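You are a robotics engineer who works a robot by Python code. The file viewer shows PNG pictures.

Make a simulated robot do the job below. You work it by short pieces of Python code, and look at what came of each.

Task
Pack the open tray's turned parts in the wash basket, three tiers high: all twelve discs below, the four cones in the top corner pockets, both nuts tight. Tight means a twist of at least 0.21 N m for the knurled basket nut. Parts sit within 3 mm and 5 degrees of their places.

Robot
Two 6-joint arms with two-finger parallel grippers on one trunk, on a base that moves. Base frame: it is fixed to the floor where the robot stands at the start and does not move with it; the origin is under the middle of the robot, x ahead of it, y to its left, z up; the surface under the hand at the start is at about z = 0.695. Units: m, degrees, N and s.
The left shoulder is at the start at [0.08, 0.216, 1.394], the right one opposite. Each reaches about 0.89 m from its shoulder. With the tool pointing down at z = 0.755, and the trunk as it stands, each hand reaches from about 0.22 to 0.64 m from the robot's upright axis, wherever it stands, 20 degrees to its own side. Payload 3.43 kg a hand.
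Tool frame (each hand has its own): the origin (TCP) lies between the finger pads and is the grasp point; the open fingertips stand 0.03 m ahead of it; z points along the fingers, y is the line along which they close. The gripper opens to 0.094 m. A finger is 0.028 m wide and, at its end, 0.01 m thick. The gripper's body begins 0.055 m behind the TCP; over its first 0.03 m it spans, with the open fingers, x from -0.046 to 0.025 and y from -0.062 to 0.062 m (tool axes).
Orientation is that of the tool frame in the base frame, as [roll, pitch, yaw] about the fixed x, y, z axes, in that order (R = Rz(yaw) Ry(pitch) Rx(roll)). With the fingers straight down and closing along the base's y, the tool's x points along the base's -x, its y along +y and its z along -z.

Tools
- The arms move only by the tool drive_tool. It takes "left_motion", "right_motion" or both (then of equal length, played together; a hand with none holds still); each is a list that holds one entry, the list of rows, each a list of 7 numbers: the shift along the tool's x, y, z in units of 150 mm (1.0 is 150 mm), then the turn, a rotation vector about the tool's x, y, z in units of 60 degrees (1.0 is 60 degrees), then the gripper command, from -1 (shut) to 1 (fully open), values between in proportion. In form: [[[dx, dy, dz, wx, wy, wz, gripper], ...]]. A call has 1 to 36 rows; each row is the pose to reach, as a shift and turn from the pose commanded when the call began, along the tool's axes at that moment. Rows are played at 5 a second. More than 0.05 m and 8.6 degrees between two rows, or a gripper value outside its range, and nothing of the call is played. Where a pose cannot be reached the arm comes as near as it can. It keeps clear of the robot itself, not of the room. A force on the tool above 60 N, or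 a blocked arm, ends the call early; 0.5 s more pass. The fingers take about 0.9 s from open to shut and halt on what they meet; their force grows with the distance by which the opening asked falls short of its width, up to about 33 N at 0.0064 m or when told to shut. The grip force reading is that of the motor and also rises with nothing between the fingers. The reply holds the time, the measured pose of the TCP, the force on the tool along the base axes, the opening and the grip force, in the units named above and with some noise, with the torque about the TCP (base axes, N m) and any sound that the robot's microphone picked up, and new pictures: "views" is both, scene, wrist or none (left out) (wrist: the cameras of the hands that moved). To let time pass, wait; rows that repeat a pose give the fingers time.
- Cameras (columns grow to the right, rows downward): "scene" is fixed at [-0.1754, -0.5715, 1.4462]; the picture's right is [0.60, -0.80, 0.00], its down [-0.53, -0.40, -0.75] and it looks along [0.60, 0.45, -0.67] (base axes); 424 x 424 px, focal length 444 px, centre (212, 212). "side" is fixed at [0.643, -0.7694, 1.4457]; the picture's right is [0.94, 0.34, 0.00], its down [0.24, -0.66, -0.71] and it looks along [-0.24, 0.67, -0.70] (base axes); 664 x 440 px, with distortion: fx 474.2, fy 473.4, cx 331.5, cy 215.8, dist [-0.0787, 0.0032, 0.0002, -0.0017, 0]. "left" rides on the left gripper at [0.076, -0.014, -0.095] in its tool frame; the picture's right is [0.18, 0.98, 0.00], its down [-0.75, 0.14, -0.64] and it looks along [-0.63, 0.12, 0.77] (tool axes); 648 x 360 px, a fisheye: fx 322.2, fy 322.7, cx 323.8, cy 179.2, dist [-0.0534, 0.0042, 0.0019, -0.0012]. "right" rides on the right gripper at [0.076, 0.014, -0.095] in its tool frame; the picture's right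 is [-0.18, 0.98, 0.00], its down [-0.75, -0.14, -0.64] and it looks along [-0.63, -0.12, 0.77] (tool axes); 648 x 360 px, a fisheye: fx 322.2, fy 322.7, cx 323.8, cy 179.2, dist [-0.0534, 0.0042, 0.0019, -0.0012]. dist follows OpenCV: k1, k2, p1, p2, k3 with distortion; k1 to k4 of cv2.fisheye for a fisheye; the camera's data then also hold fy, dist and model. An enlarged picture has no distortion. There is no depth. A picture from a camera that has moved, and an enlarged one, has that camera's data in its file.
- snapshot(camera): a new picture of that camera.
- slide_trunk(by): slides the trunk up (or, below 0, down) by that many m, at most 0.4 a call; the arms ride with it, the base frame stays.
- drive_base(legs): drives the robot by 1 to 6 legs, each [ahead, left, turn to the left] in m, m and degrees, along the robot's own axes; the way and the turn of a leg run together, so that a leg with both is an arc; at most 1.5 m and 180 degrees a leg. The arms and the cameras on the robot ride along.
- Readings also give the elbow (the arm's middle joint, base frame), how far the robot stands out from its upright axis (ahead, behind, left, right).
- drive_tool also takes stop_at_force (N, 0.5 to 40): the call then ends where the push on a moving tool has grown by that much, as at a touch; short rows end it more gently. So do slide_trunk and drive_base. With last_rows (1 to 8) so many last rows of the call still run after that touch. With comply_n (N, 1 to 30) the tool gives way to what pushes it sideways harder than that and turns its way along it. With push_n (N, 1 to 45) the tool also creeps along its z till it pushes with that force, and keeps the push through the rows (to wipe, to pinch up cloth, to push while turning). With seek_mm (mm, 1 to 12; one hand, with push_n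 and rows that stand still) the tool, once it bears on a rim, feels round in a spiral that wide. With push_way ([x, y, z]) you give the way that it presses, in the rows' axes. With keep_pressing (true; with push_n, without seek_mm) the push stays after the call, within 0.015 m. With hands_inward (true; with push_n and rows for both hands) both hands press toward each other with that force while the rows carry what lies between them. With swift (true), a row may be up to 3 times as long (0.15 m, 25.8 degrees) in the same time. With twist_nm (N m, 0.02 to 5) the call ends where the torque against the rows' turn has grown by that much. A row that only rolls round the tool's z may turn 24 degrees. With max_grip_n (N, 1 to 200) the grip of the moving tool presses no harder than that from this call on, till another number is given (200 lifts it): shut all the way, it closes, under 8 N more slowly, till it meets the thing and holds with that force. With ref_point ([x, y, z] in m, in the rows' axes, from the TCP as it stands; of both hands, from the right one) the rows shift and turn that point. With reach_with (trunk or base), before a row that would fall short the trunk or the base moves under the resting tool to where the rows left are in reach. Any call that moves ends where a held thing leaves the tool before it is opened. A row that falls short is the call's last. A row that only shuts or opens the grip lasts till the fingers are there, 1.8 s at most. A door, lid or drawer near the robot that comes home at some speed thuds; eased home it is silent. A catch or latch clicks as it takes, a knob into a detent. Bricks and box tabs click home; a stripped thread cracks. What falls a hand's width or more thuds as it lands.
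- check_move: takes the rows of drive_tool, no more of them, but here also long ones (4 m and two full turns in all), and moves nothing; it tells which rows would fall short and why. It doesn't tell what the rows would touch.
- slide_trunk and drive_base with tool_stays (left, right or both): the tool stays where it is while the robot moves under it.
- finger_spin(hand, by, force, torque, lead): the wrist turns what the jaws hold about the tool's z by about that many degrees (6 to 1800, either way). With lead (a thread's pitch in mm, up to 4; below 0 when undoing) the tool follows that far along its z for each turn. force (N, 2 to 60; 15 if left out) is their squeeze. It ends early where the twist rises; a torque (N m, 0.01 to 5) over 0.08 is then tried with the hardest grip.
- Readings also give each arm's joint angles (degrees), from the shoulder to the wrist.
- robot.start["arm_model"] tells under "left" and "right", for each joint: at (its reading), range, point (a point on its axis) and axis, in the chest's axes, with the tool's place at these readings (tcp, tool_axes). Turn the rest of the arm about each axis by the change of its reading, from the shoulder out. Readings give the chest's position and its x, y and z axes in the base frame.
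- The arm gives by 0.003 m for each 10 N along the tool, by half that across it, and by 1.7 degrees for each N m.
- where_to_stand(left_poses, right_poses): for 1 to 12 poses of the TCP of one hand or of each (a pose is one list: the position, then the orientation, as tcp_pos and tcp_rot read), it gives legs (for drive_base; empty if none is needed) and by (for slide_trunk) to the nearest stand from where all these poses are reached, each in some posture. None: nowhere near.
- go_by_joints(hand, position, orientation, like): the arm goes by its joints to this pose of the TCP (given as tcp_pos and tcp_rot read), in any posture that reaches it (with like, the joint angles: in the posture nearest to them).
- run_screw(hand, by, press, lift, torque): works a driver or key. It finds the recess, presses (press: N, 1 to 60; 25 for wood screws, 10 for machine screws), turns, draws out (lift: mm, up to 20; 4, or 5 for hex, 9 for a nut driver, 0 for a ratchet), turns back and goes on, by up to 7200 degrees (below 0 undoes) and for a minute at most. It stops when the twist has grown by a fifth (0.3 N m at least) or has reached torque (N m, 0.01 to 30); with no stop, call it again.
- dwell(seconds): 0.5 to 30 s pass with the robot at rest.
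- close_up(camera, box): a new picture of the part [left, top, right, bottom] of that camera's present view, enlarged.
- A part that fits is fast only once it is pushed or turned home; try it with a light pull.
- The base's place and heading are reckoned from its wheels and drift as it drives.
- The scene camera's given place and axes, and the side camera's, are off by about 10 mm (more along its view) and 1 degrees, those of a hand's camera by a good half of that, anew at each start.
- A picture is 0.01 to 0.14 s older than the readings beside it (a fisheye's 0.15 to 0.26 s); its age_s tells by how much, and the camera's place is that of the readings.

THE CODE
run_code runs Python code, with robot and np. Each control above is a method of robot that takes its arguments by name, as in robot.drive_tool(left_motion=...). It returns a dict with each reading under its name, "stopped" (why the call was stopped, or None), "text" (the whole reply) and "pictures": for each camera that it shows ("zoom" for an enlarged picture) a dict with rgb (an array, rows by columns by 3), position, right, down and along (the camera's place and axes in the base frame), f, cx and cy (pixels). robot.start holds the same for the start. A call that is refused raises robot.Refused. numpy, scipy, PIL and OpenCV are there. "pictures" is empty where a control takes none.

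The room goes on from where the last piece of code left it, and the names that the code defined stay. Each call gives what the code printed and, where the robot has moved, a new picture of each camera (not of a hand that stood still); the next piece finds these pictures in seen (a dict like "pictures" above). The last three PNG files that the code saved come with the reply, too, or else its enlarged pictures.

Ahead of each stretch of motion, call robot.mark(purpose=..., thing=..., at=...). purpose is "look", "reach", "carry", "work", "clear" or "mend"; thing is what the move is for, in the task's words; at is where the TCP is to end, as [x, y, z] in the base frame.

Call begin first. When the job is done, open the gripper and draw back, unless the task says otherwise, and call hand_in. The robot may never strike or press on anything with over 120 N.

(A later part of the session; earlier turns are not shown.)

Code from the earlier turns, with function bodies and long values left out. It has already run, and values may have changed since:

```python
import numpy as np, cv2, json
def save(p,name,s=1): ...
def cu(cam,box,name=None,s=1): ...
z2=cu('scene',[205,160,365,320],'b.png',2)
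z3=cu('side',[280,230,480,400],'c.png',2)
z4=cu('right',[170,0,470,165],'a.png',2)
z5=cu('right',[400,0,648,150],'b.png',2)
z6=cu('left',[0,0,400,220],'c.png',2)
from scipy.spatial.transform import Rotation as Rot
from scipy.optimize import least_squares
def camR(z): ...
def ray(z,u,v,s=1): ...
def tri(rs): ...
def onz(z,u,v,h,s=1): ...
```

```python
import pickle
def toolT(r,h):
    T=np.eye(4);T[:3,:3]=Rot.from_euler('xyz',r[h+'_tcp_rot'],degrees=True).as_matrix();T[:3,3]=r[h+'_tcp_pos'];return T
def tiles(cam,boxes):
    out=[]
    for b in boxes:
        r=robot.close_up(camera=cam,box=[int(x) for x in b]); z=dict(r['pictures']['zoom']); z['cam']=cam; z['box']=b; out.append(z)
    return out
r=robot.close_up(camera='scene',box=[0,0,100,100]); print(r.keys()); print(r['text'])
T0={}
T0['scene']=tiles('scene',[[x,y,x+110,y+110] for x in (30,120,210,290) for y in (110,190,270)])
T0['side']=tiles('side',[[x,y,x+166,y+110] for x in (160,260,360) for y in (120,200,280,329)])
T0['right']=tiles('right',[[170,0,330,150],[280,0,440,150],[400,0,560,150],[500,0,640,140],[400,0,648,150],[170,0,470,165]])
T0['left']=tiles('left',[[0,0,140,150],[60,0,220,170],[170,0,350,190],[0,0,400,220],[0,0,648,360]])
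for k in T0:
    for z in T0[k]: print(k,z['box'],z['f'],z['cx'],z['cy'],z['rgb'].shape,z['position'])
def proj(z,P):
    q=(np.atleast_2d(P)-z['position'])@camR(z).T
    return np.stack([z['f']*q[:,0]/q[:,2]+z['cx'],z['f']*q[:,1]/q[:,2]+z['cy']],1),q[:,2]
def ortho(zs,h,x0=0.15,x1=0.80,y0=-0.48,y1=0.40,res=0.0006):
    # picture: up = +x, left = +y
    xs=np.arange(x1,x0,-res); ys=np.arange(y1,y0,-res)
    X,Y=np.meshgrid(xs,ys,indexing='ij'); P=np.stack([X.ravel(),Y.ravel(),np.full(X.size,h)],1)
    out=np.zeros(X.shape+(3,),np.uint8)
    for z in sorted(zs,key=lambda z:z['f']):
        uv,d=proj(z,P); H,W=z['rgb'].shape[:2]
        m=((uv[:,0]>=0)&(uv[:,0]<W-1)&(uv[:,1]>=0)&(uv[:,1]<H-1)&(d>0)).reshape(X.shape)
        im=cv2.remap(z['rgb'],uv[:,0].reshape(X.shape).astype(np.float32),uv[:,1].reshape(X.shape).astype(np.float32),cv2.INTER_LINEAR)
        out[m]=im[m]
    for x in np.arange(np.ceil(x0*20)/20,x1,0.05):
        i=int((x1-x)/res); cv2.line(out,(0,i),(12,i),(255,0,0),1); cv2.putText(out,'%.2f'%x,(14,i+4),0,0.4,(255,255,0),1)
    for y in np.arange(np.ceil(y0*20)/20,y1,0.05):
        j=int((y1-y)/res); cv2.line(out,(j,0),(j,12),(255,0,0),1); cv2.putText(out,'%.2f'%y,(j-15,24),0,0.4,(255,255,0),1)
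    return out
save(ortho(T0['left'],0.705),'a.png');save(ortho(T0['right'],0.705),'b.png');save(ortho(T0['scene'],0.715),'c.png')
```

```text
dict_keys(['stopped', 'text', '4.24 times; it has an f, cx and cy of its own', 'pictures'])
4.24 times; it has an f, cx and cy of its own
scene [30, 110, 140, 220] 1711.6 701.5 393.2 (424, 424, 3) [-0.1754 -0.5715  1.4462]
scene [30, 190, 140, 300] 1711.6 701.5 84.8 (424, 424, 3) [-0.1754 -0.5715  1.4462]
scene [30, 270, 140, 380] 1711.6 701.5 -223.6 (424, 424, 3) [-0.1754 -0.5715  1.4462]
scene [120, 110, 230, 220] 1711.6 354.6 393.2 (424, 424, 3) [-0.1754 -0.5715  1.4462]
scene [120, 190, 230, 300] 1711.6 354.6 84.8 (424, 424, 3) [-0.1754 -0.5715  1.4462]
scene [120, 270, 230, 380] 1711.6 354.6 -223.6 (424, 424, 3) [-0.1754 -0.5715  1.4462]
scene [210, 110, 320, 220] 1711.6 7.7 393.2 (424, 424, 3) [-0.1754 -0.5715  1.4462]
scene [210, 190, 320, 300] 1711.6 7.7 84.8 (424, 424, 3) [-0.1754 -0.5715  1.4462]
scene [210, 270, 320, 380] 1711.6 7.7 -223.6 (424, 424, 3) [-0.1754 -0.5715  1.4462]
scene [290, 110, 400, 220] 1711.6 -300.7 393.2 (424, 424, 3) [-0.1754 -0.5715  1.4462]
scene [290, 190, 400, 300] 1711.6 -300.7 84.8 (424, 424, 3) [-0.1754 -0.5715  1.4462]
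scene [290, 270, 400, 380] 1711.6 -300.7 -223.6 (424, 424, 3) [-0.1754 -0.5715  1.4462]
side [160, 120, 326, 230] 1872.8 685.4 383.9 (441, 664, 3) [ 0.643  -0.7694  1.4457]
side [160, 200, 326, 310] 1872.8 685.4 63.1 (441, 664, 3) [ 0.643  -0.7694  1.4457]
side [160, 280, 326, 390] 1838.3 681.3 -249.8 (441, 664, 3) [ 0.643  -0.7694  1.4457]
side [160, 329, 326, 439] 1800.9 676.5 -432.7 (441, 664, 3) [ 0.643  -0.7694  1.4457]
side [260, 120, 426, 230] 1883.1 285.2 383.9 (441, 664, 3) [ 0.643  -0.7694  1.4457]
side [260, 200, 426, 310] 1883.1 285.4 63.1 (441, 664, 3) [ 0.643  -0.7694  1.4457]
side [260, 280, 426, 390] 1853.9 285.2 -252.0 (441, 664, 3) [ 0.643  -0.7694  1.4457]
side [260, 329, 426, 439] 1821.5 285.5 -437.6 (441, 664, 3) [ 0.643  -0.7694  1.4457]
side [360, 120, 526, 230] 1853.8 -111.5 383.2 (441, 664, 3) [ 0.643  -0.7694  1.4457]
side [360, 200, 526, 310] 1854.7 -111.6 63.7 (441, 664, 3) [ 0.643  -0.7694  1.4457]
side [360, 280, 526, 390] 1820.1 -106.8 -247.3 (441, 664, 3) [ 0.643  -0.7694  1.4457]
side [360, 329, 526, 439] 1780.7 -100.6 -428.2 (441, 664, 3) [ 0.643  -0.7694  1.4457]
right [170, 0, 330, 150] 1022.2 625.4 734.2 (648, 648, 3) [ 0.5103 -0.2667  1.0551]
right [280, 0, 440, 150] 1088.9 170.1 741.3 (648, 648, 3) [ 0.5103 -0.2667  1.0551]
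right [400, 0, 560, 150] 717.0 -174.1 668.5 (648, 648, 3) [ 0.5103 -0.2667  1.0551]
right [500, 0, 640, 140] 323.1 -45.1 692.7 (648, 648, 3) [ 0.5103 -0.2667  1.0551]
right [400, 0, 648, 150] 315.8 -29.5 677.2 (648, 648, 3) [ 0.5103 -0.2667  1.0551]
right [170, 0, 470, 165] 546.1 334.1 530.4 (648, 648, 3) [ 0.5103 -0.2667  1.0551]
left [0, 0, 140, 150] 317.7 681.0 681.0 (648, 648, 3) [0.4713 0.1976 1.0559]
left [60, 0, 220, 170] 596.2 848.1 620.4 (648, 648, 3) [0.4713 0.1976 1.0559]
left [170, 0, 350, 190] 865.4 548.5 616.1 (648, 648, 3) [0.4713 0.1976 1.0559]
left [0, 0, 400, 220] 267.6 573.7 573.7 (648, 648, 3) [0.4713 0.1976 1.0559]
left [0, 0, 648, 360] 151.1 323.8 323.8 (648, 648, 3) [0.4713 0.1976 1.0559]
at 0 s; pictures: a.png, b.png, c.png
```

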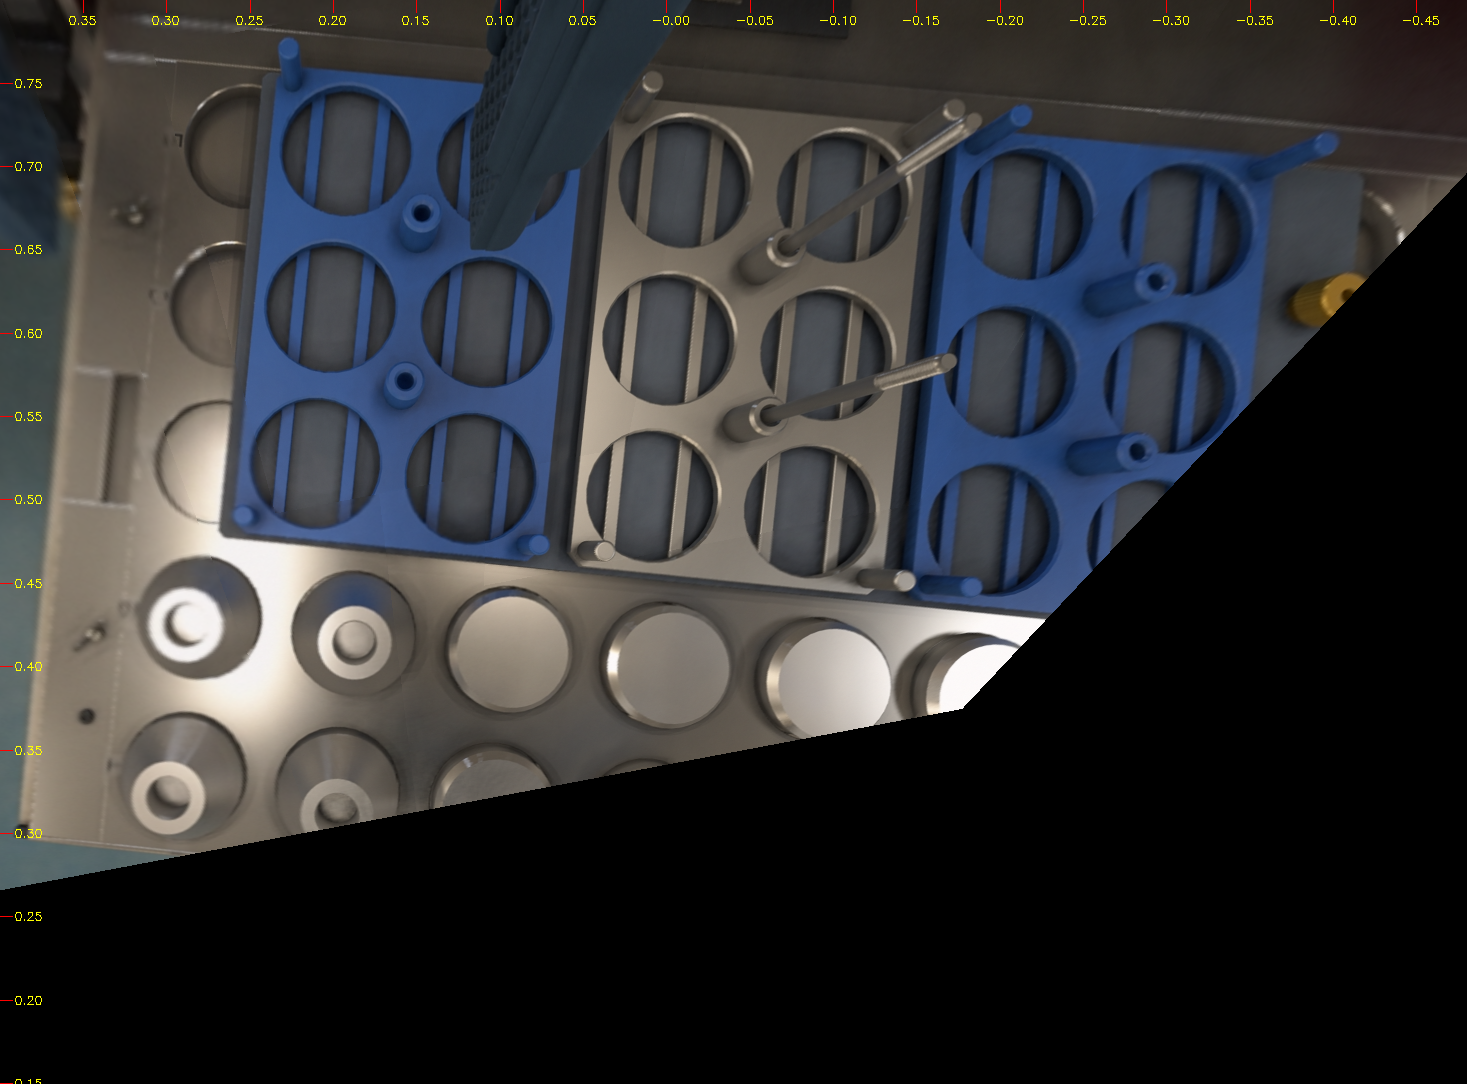

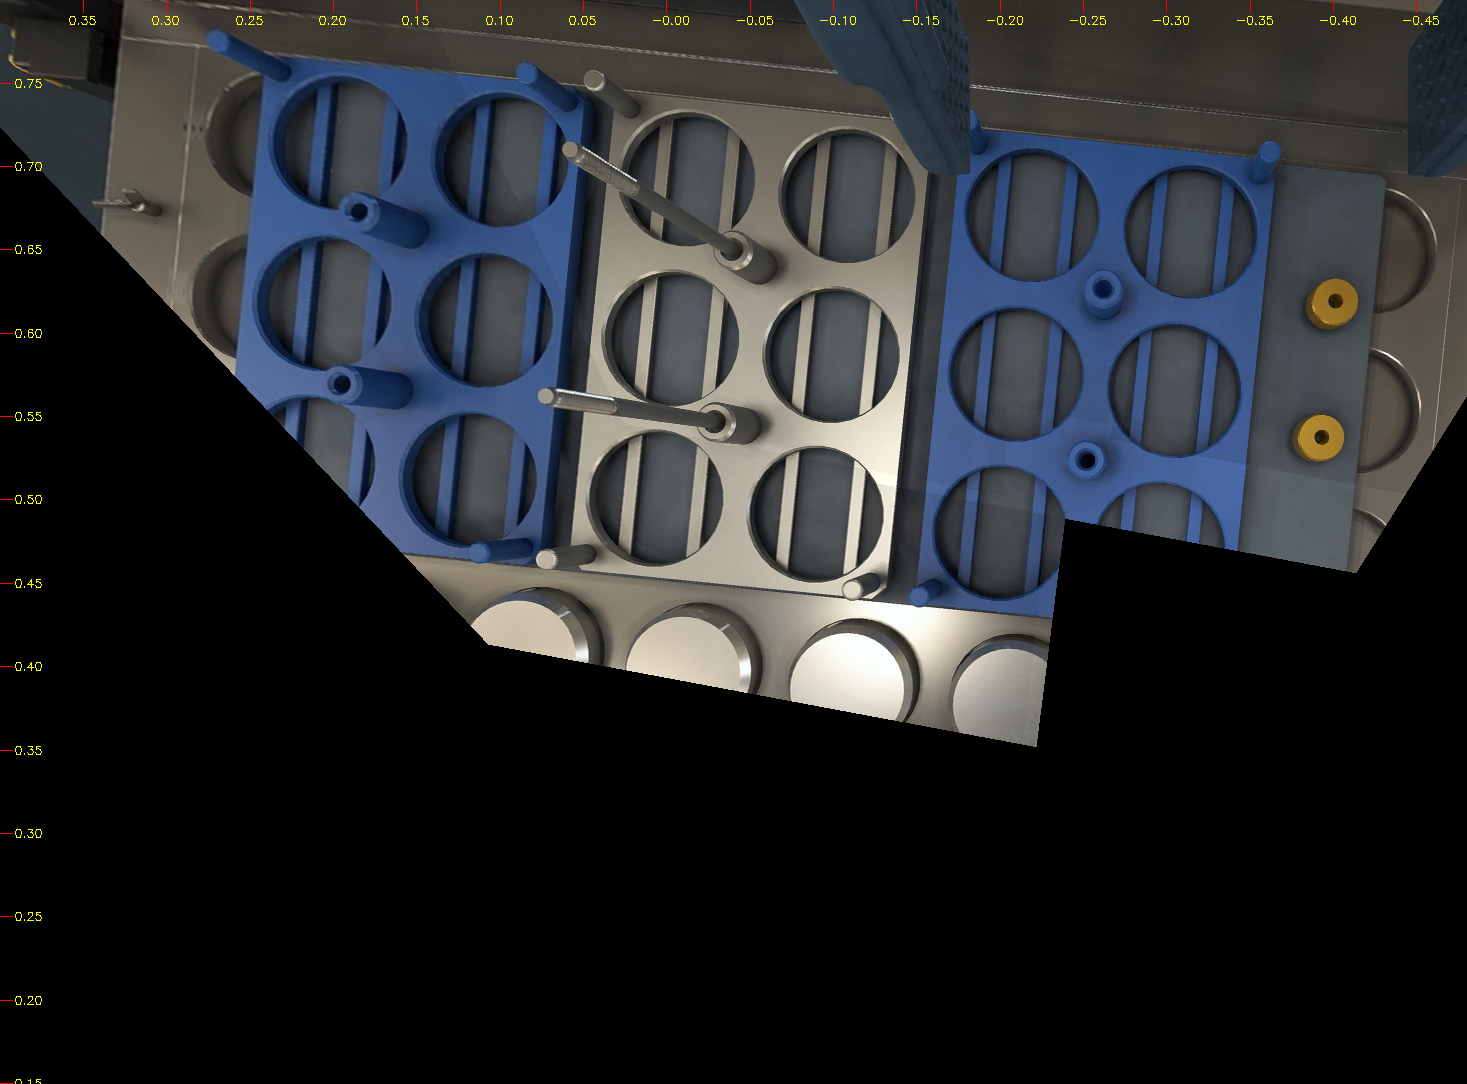

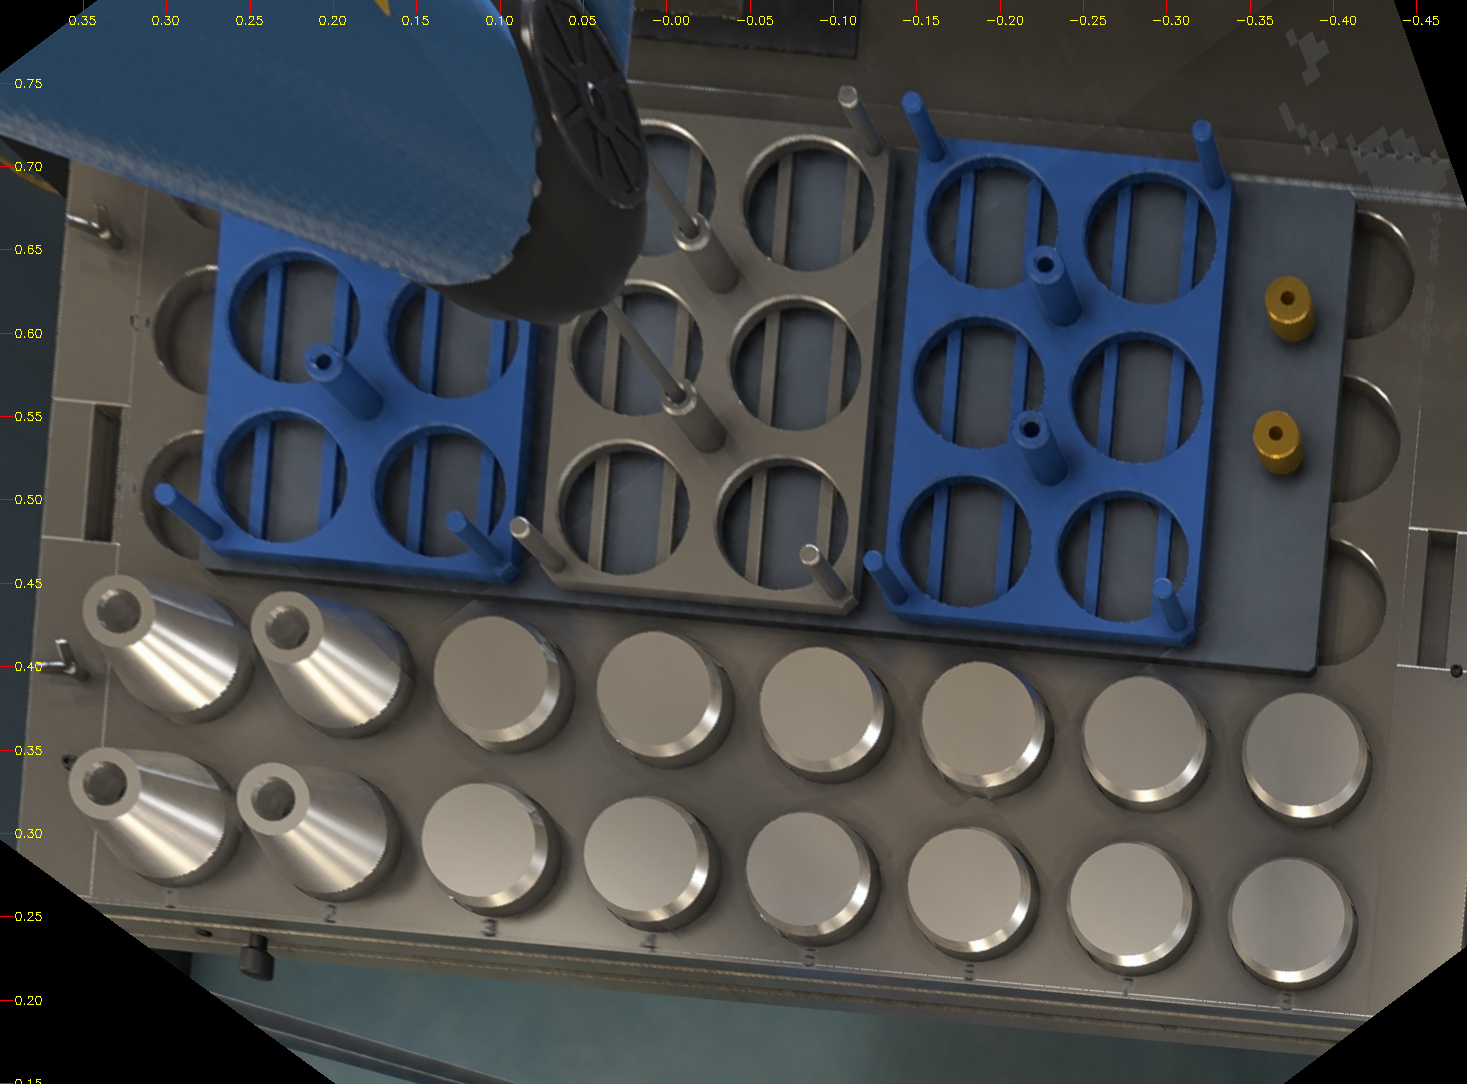

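```python
def o2ray(cam,j,i,h):
    P=np.array([0.80-i*0.0006,0.40-j*0.0006,h]); z=T0[cam][0]; q=camR(z)@(P-z['position']); return q[:2]/q[2]
obs=[]
L={'hLf':(422,213),'hLn':(404,380),'hRf':(1156,281),'hRn':(1138,451),'rf':(973,121),'rn':(947,361),'Snl':(603,551),'Snr':(905,581),'Sfl':(653,81),'Sfr':(954,108),'Lfl':(288,47),'Lnl':(243,516),'Lnr':(539,545),'Rnl':(972,586),'Rfl':(1021,115),'Rfr':(1327,141),'c11':(186,624),'c12':(354,642),'c01':(168,798),'c02':(336,814)}
Rr={'hLf':(360,211),'hLn':(342,383),'hRf':(1102,289),'hRn':(1086,460),'rf':(570,149),'rn':(546,396),'Snl':(547,559),'Snr':(853,589),'Sfl':(594,79),'Lfl':(217,40),'Lnr':(479,552),'Rnl':(919,595),'Rfr':(1269,152),'nf':(1335,301),'nn':(1321,437)}
Sc={'hLn':(323,360),'hRf':(1045,264),'hRn':(1030,429),'Snl':(519,526),'Snr':(809,553),'Sfr':(848,95),'Lnl':(163,492),'Lnr':(455,520),'Rnl':(873,560),'Rnr':(1163,587),'Rfl':(912,101),'Rfr':(1202,130),'nf':(1287,298),'nn':(1276,433),'c11':(118,610),'c12':(287,627),'c01':(105,783),'c02':(273,799)}
Sd={'hRn':(557,283),'hRf':(799,374),'nn':(475,635),'nf':(697,731),'Rnl':(447,60),'Rnr':(252,373),'Rfl':(1087,287),'Rfr':(962,660),'Sfr':(1112,215)}
for k,(j,i) in L.items(): obs.append(('left',k,o2ray('left',j,i,0.705)))
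for k,(j,i) in Rr.items(): obs.append(('right',k,o2ray('right',j,i,0.705)))
for k,(j,i) in Sc.items(): obs.append(('scene',k,o2ray('scene',j,i,0.715)))
for k,(u,v) in Sd.items(): obs.append(('side',k,np.array([((u+.5)/2-.5-z3['cx'])/z3['f'],((v+.5)/2-.5-z3['cy'])/z3['f']])))
names=sorted(set(o[1] for o in obs)); cams=['left','right','scene','side']
def orthoR(z):
    U,_,Vt=np.linalg.svd(camR(z)); return U@Vt
def truecam(z,d):
    R0=orthoR(z); return np.array(z['position'])+R0.T@d[:3], Rot.from_rotvec(d[3:]).as_matrix()@R0
P0=[]
for n in names:
    rs=[]
    for c,k,q in obs:
        if k==n: z=T0[c][0]; d=camR(z).T@np.array([q[0],q[1],1]); rs.append((z['position'],d/np.linalg.norm(d)))
    P0.append(tri(rs)[0])
def res(x):
    D=x[:24].reshape(4,6);P=x[24:].reshape(-1,3);r=[]
    C={c:truecam(T0[c][0],D[i]) for i,c in enumerate(cams)}
    for c,k,q in obs:
        o,R=C[c];p=R@(P[names.index(k)]-o); r+=list((p[:2]/p[2]-q)*p[2]/0.0005)
    for i,c in enumerate(cams):
        s=0.55 if i<2 else 1
        r+=list(D[i,:3]/(0.007*s))+list(D[i,3:]/np.radians(0.7*s))
    zz=[P[names.index(k),2] for k in names if k[0] in 'SLR' and len(k)==3]
    r+=list((np.array(zz)-np.mean(zz))/0.0005)
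    return np.array(r)
s=least_squares(res,np.r_[np.zeros(24),np.ravel(P0)],x_scale=0.001)
D0=s.x[:24].reshape(4,6);PP=dict(zip(names,s.x[24:].reshape(-1,3)))
print(np.c_[D0[:,:3]*1000,np.degrees(D0[:,3:])]); print(np.sqrt(np.mean(s.fun**2)))
for k in PP: print(k,PP[k])
DEL={c:D0[i].copy() for i,c in enumerate(cams)}
def fix(z):
    z=dict(z); o,R=truecam(z,DEL[z['cam']]); z['position']=o; z['right'],z['down'],z['along']=R; return z
save(ortho([fix(z) for z in T0['side']],0.705),'a.png');save(ortho([fix(z) for z in T0['scene']],0.705),'b.png')
```

```text
[[ -2.8818   0.1439  -3.1854  -0.1964  -0.3328  -0.529 ]
 [  6.8136  -4.3318   1.1075  -0.1634   0.4044   0.3046]
 [  8.0689   2.527    3.4495   0.5976  -0.4255  -0.4384]
 [  0.6667  -0.0027 -11.1433   0.3891  -0.356    0.0272]]
0.447230251382296
Lfl [0.749  0.2244 0.729 ]
Lnl [0.4863 0.2508 0.729 ]
Lnr [0.4696 0.0842 0.7289]
Rfl [ 0.7074 -0.183   0.7289]
Rfr [ 0.6906 -0.3495  0.729 ]
Rnl [ 0.4456 -0.1562  0.7289]
Rnr [ 0.4286 -0.3235  0.7289]
Sfl [0.7284 0.0205 0.729 ]
Sfr [ 0.7114 -0.1459  0.729 ]
Snl [0.466  0.048  0.7286]
Snr [ 0.449  -0.1197  0.729 ]
c01 [0.3242 0.2957 0.7227]
c02 [0.3147 0.199  0.7221]
c11 [0.4244 0.2853 0.7227]
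c12 [0.414  0.1883 0.7225]
hLf [0.6566 0.1493 0.7277]
hLn [0.5626 0.1596 0.7278]
hRf [ 0.6147 -0.2574  0.7286]
hRn [ 0.5204 -0.2479  0.7286]
nf [ 0.6138 -0.3931  0.7107]
nn [ 0.5343 -0.3851  0.7109]
rf [ 0.6359 -0.0539  0.8253]
rn [ 0.5415 -0.044   0.8251]
at 0 s; pictures: a.png, b.png
```

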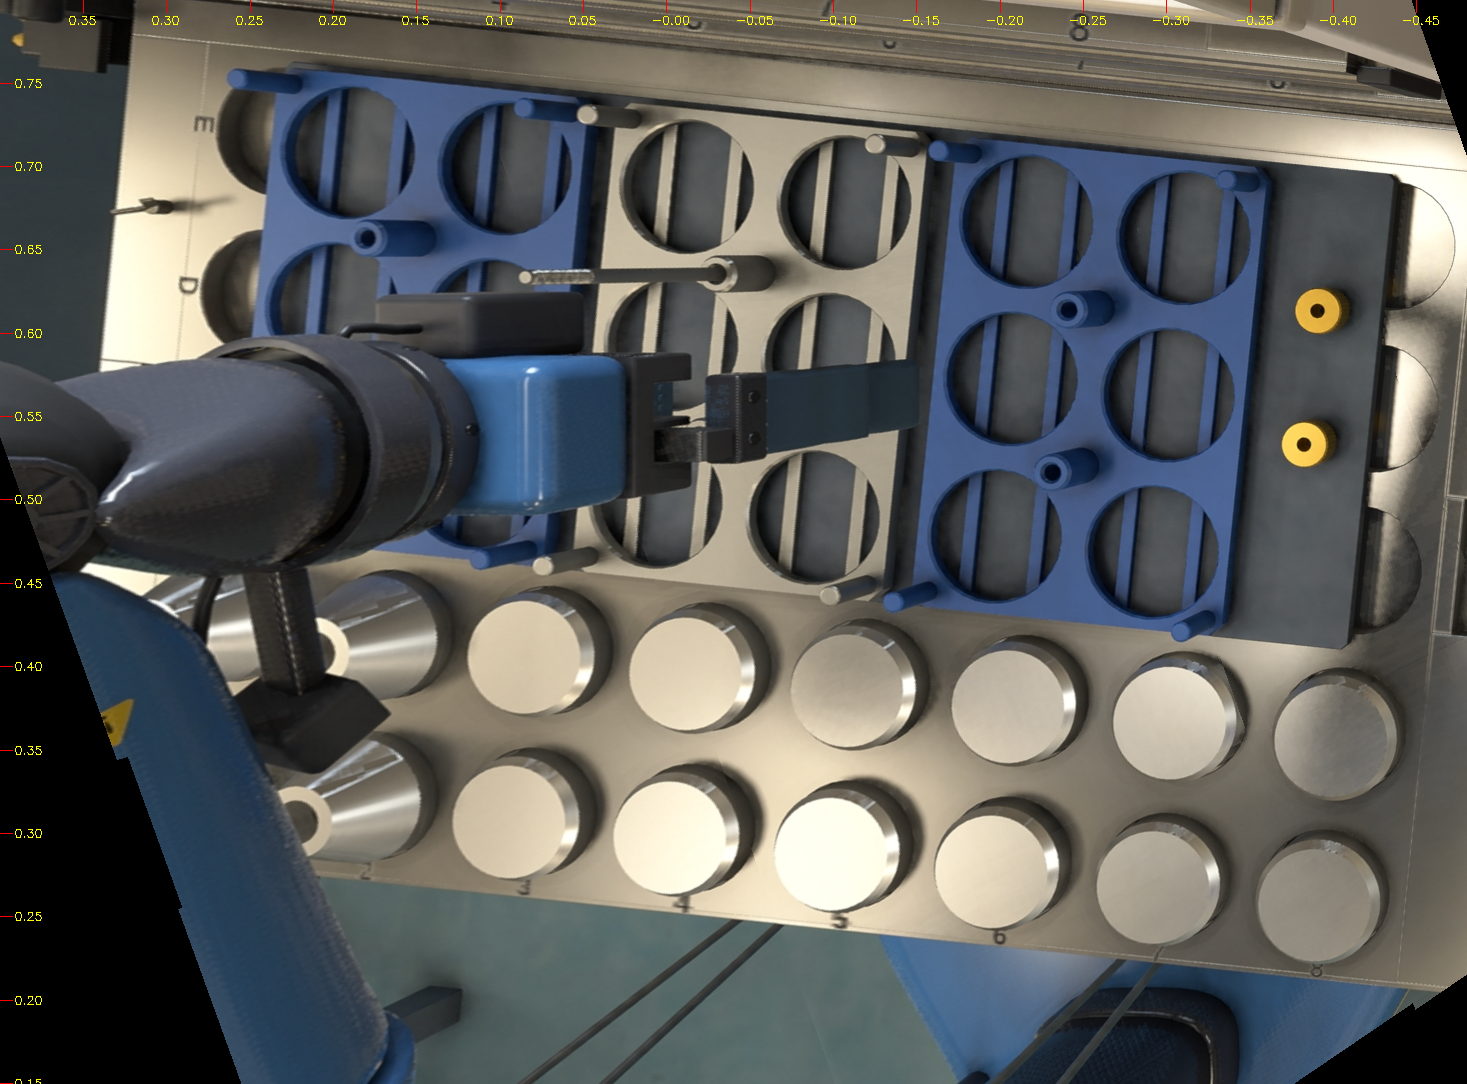

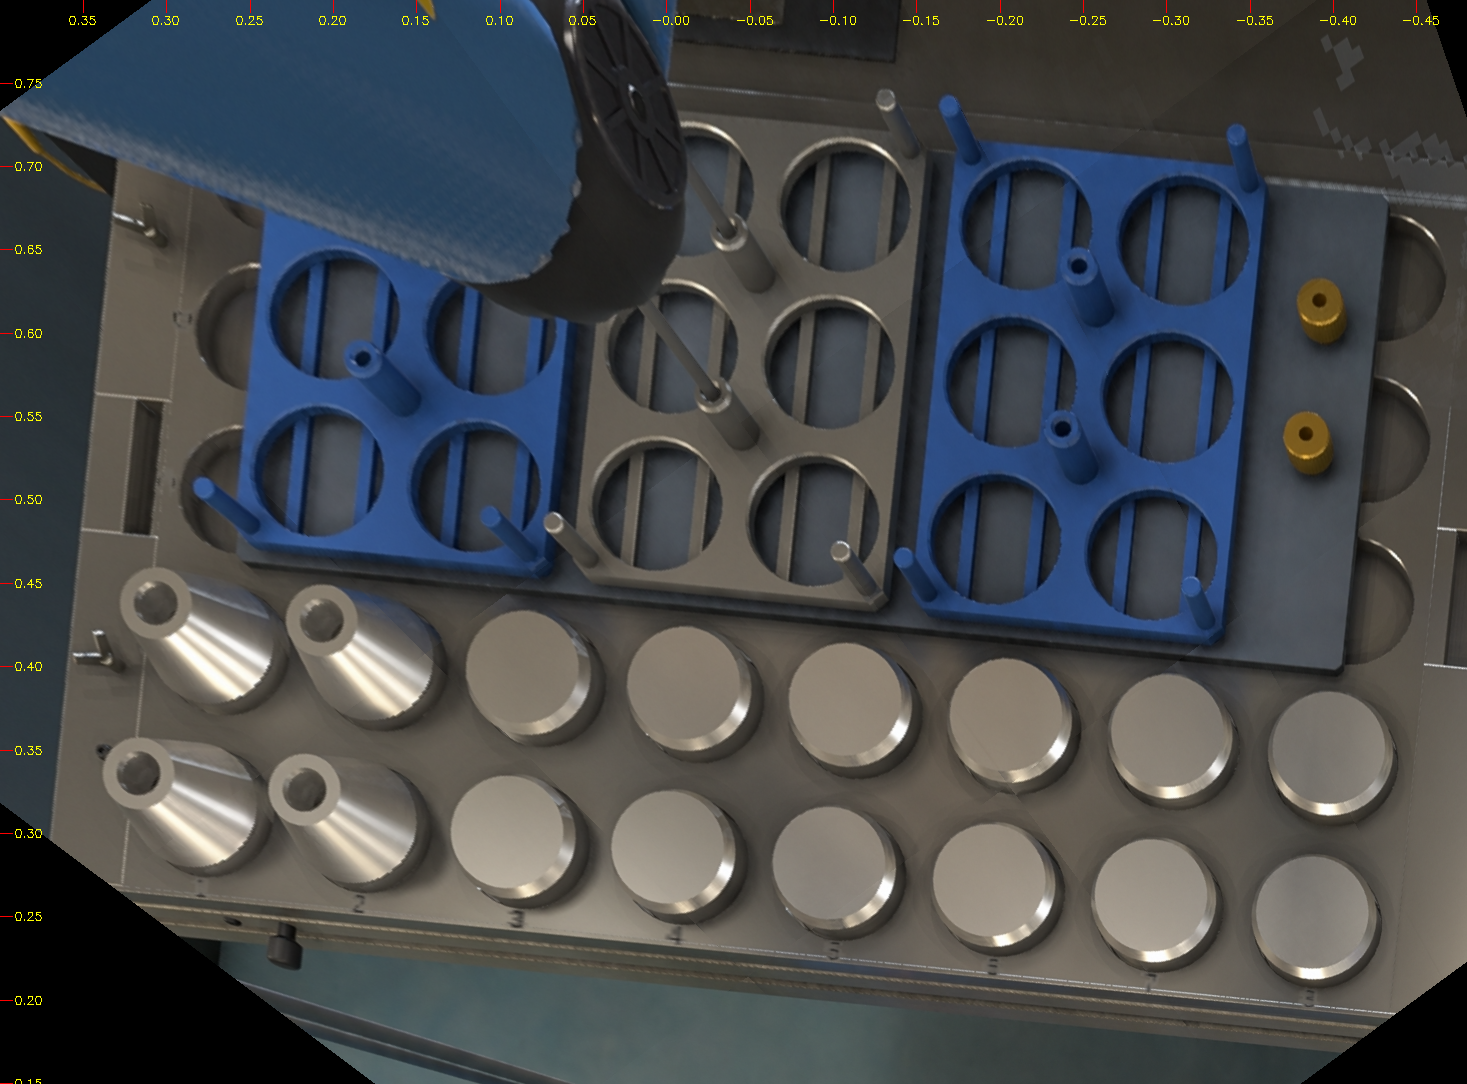

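```python
from scipy import ndimage as ndi
from scipy.sparse import lil_matrix
def R2(a): return np.array([[np.cos(a),-np.sin(a)],[np.sin(a),np.cos(a)]])
M={}   # model parameters
yaw0=np.arctan2(*(PP['rf']-PP['rn'])[[1,0]])
for k,a,b in (('S','rn','rf'),('L','hLn','hLf'),('R','hRn','hRf')):
    c=(PP[a]+PP[b])/2; M[k+'x'],M[k+'y'],M[k+'z'],M[k+'a']=c[0],c[1],0.704,yaw0
M.update(px=0.095,py=0.095,rp=0.0395,hh=0.0245,rh=0.0105,rhi=0.006,qx=0.132,qy=0.084,hq=0.025,rq=0.005,rodz=0.121,rodr=0.0035,
         rdt=0.033,rd=0.0375,dch=0.0045,rct=0.019,rcb=0.012,rc=0.0375,cch=0.032,rn=0.0135,rni=0.004)
ex=np.array([np.cos(yaw0),np.sin(yaw0)]);ey=np.array([-ex[1],ex[0]])
# rough disc places from scene / side top views
sc={'13':(528,673),'14':(688,689),'15':(847,703),'16':(1007,718),'17':(1169,734),'18':(1329,751),'03':(507,832),'04':(672,847),'05':(830,864),'06':(992,880),'07':(1152,896),'08':(1313,912)}
sd={'13':(524,657),'14':(686,674),'15':(847,691),'16':(1007,707),'17':(1170,722),'18':(1331,739),'03':(509,821),'04':(671,838),'05':(831,854),'06':(991,871),'07':(1153,886),'08':(1314,905)}
for k in sc:
    rs=[]
    for cam,(j,i) in (('scene',sc[k]),('side',sd[k])):
        o=fix(T0[cam][0])['position'];d=np.array([0.80-i*0.0006,0.40-j*0.0006,0.705])-o;rs.append((o,d/np.linalg.norm(d)))
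    p,e=tri(rs);print(k,p,e); M['d'+k+'x'],M['d'+k+'y'],M['d'+k+'z']=p
for k in ('c01','c02','c11','c12','nn','nf'): M[k+'x'],M[k+'y'],M[k+'z']=PP[k]
DISCS=['d'+k for k in sc];CONES=['c01','c02','c11','c12'];NUTS=['nn','nf']
def tp(M,k,u,v,dz=0):
    a=M[k+'a'];c,s=np.cos(a),np.sin(a);return (M[k+'x']+c*u-s*v,M[k+'y']+s*u+c*v,M[k+'z']+dz)
def circles(M):
    C={}
    for k in 'SLR':
        for i in (-1,0,1):
            for j in (-1,1): C[f'{k}p{i}{j}']=tp(M,k,i*M['px'],j*M['py']/2)+(M['rp'],)
        for i in (-1,1):
            if k!='S':
                C[f'{k}h{i}']=tp(M,k,i*M['px']/2,0,M['hh'])+(M['rh'],)
                C[f'{k}i{i}']=tp(M,k,i*M['px']/2,0,M['hh'])+(M['rhi'],)
            else: C[f'Sr{i}']=tp(M,k,i*M['px']/2,0,M['rodz'])+(M['rodr'],)
            for j in (-1,1): C[f'{k}q{i}{j}']=tp(M,k,i*M['qx'],j*M['qy'],M['hq'])+(M['rq'],)
    for k in DISCS:
        C[k+'t']=(M[k+'x'],M[k+'y'],M[k+'z'],M['rdt']);C[k+'o']=(M[k+'x'],M[k+'y'],M[k+'z']-M['dch'],M['rd'])
    for k in CONES:
        C[k+'t']=(M[k+'x'],M[k+'y'],M[k+'z'],M['rct']);C[k+'b']=(M[k+'x'],M[k+'y'],M[k+'z'],M['rcb']);C[k+'o']=(M[k+'x'],M[k+'y'],M[k+'z']-M['cch'],M['rc'])
    for k in NUTS:
        C[k+'t']=(M[k+'x'],M[k+'y'],M[k+'z'],M['rn']);C[k+'i']=(M[k+'x'],M[k+'y'],M[k+'z'],M['rni'])
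    return C
def overlay(z,C,s=2,fixed=False):
    if not fixed: z=fix(z)
    im=cv2.resize(z['rgb'],None,fx=s,fy=s,interpolation=cv2.INTER_CUBIC)
    for k,(x,y,h,r) in C.items():
        t=np.linspace(0,2*np.pi,int(np.clip(r*2500,16,60)),endpoint=False)
        uv,d=proj(z,np.c_[x+r*np.cos(t),y+r*np.sin(t),np.full(len(t),h)])
        for (u,v),dd in zip(uv,d):
            if dd>0.02 and abs(u)<5000 and abs(v)<5000: cv2.circle(im,(int(round(((u+.5)*s-.5)*8)),int(round(((v+.5)*s-.5)*8))),8,(255,0,0),-1,cv2.LINE_AA,3)
    return im
C=circles(M)
save(overlay(T0['scene'][0],C,3),'a.png');save(overlay(T0['side'][2],C),'b.png');save(overlay(T0['right'][0],C),'c.png')
```

```text
13 [0.4034 0.0923 0.6971] [np.float64(1.6), np.float64(1.6)]
14 [ 0.3931 -0.0055  0.6974] [np.float64(1.2), np.float64(1.2)]
15 [ 0.3833 -0.1035  0.6988] [np.float64(0.6), np.float64(0.6)]
16 [ 0.3737 -0.2006  0.6993] [np.float64(0.6), np.float64(0.6)]
17 [ 0.3644 -0.2985  0.6987] [np.float64(0.5), np.float64(0.5)]
18 [ 0.3541 -0.3956  0.6985] [np.float64(0.2), np.float64(0.2)]
03 [0.3047 0.1014 0.699 ] [np.float64(0.1), np.float64(0.1)]
04 [0.2951 0.0013 0.7003] [np.float64(0.7), np.float64(0.7)]
05 [ 0.2851 -0.0941  0.6996] [np.float64(0.3), np.float64(0.3)]
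06 [ 0.2752 -0.192   0.7004] [np.float64(0.8), np.float64(0.8)]
07 [ 0.2657 -0.2887  0.6996] [np.float64(0.4), np.float64(0.4)]
08 [ 0.255  -0.3866  0.7012] [np.float64(0.2), np.float64(0.2)]
at 0 s; pictures: a.png, b.png, c.png
```

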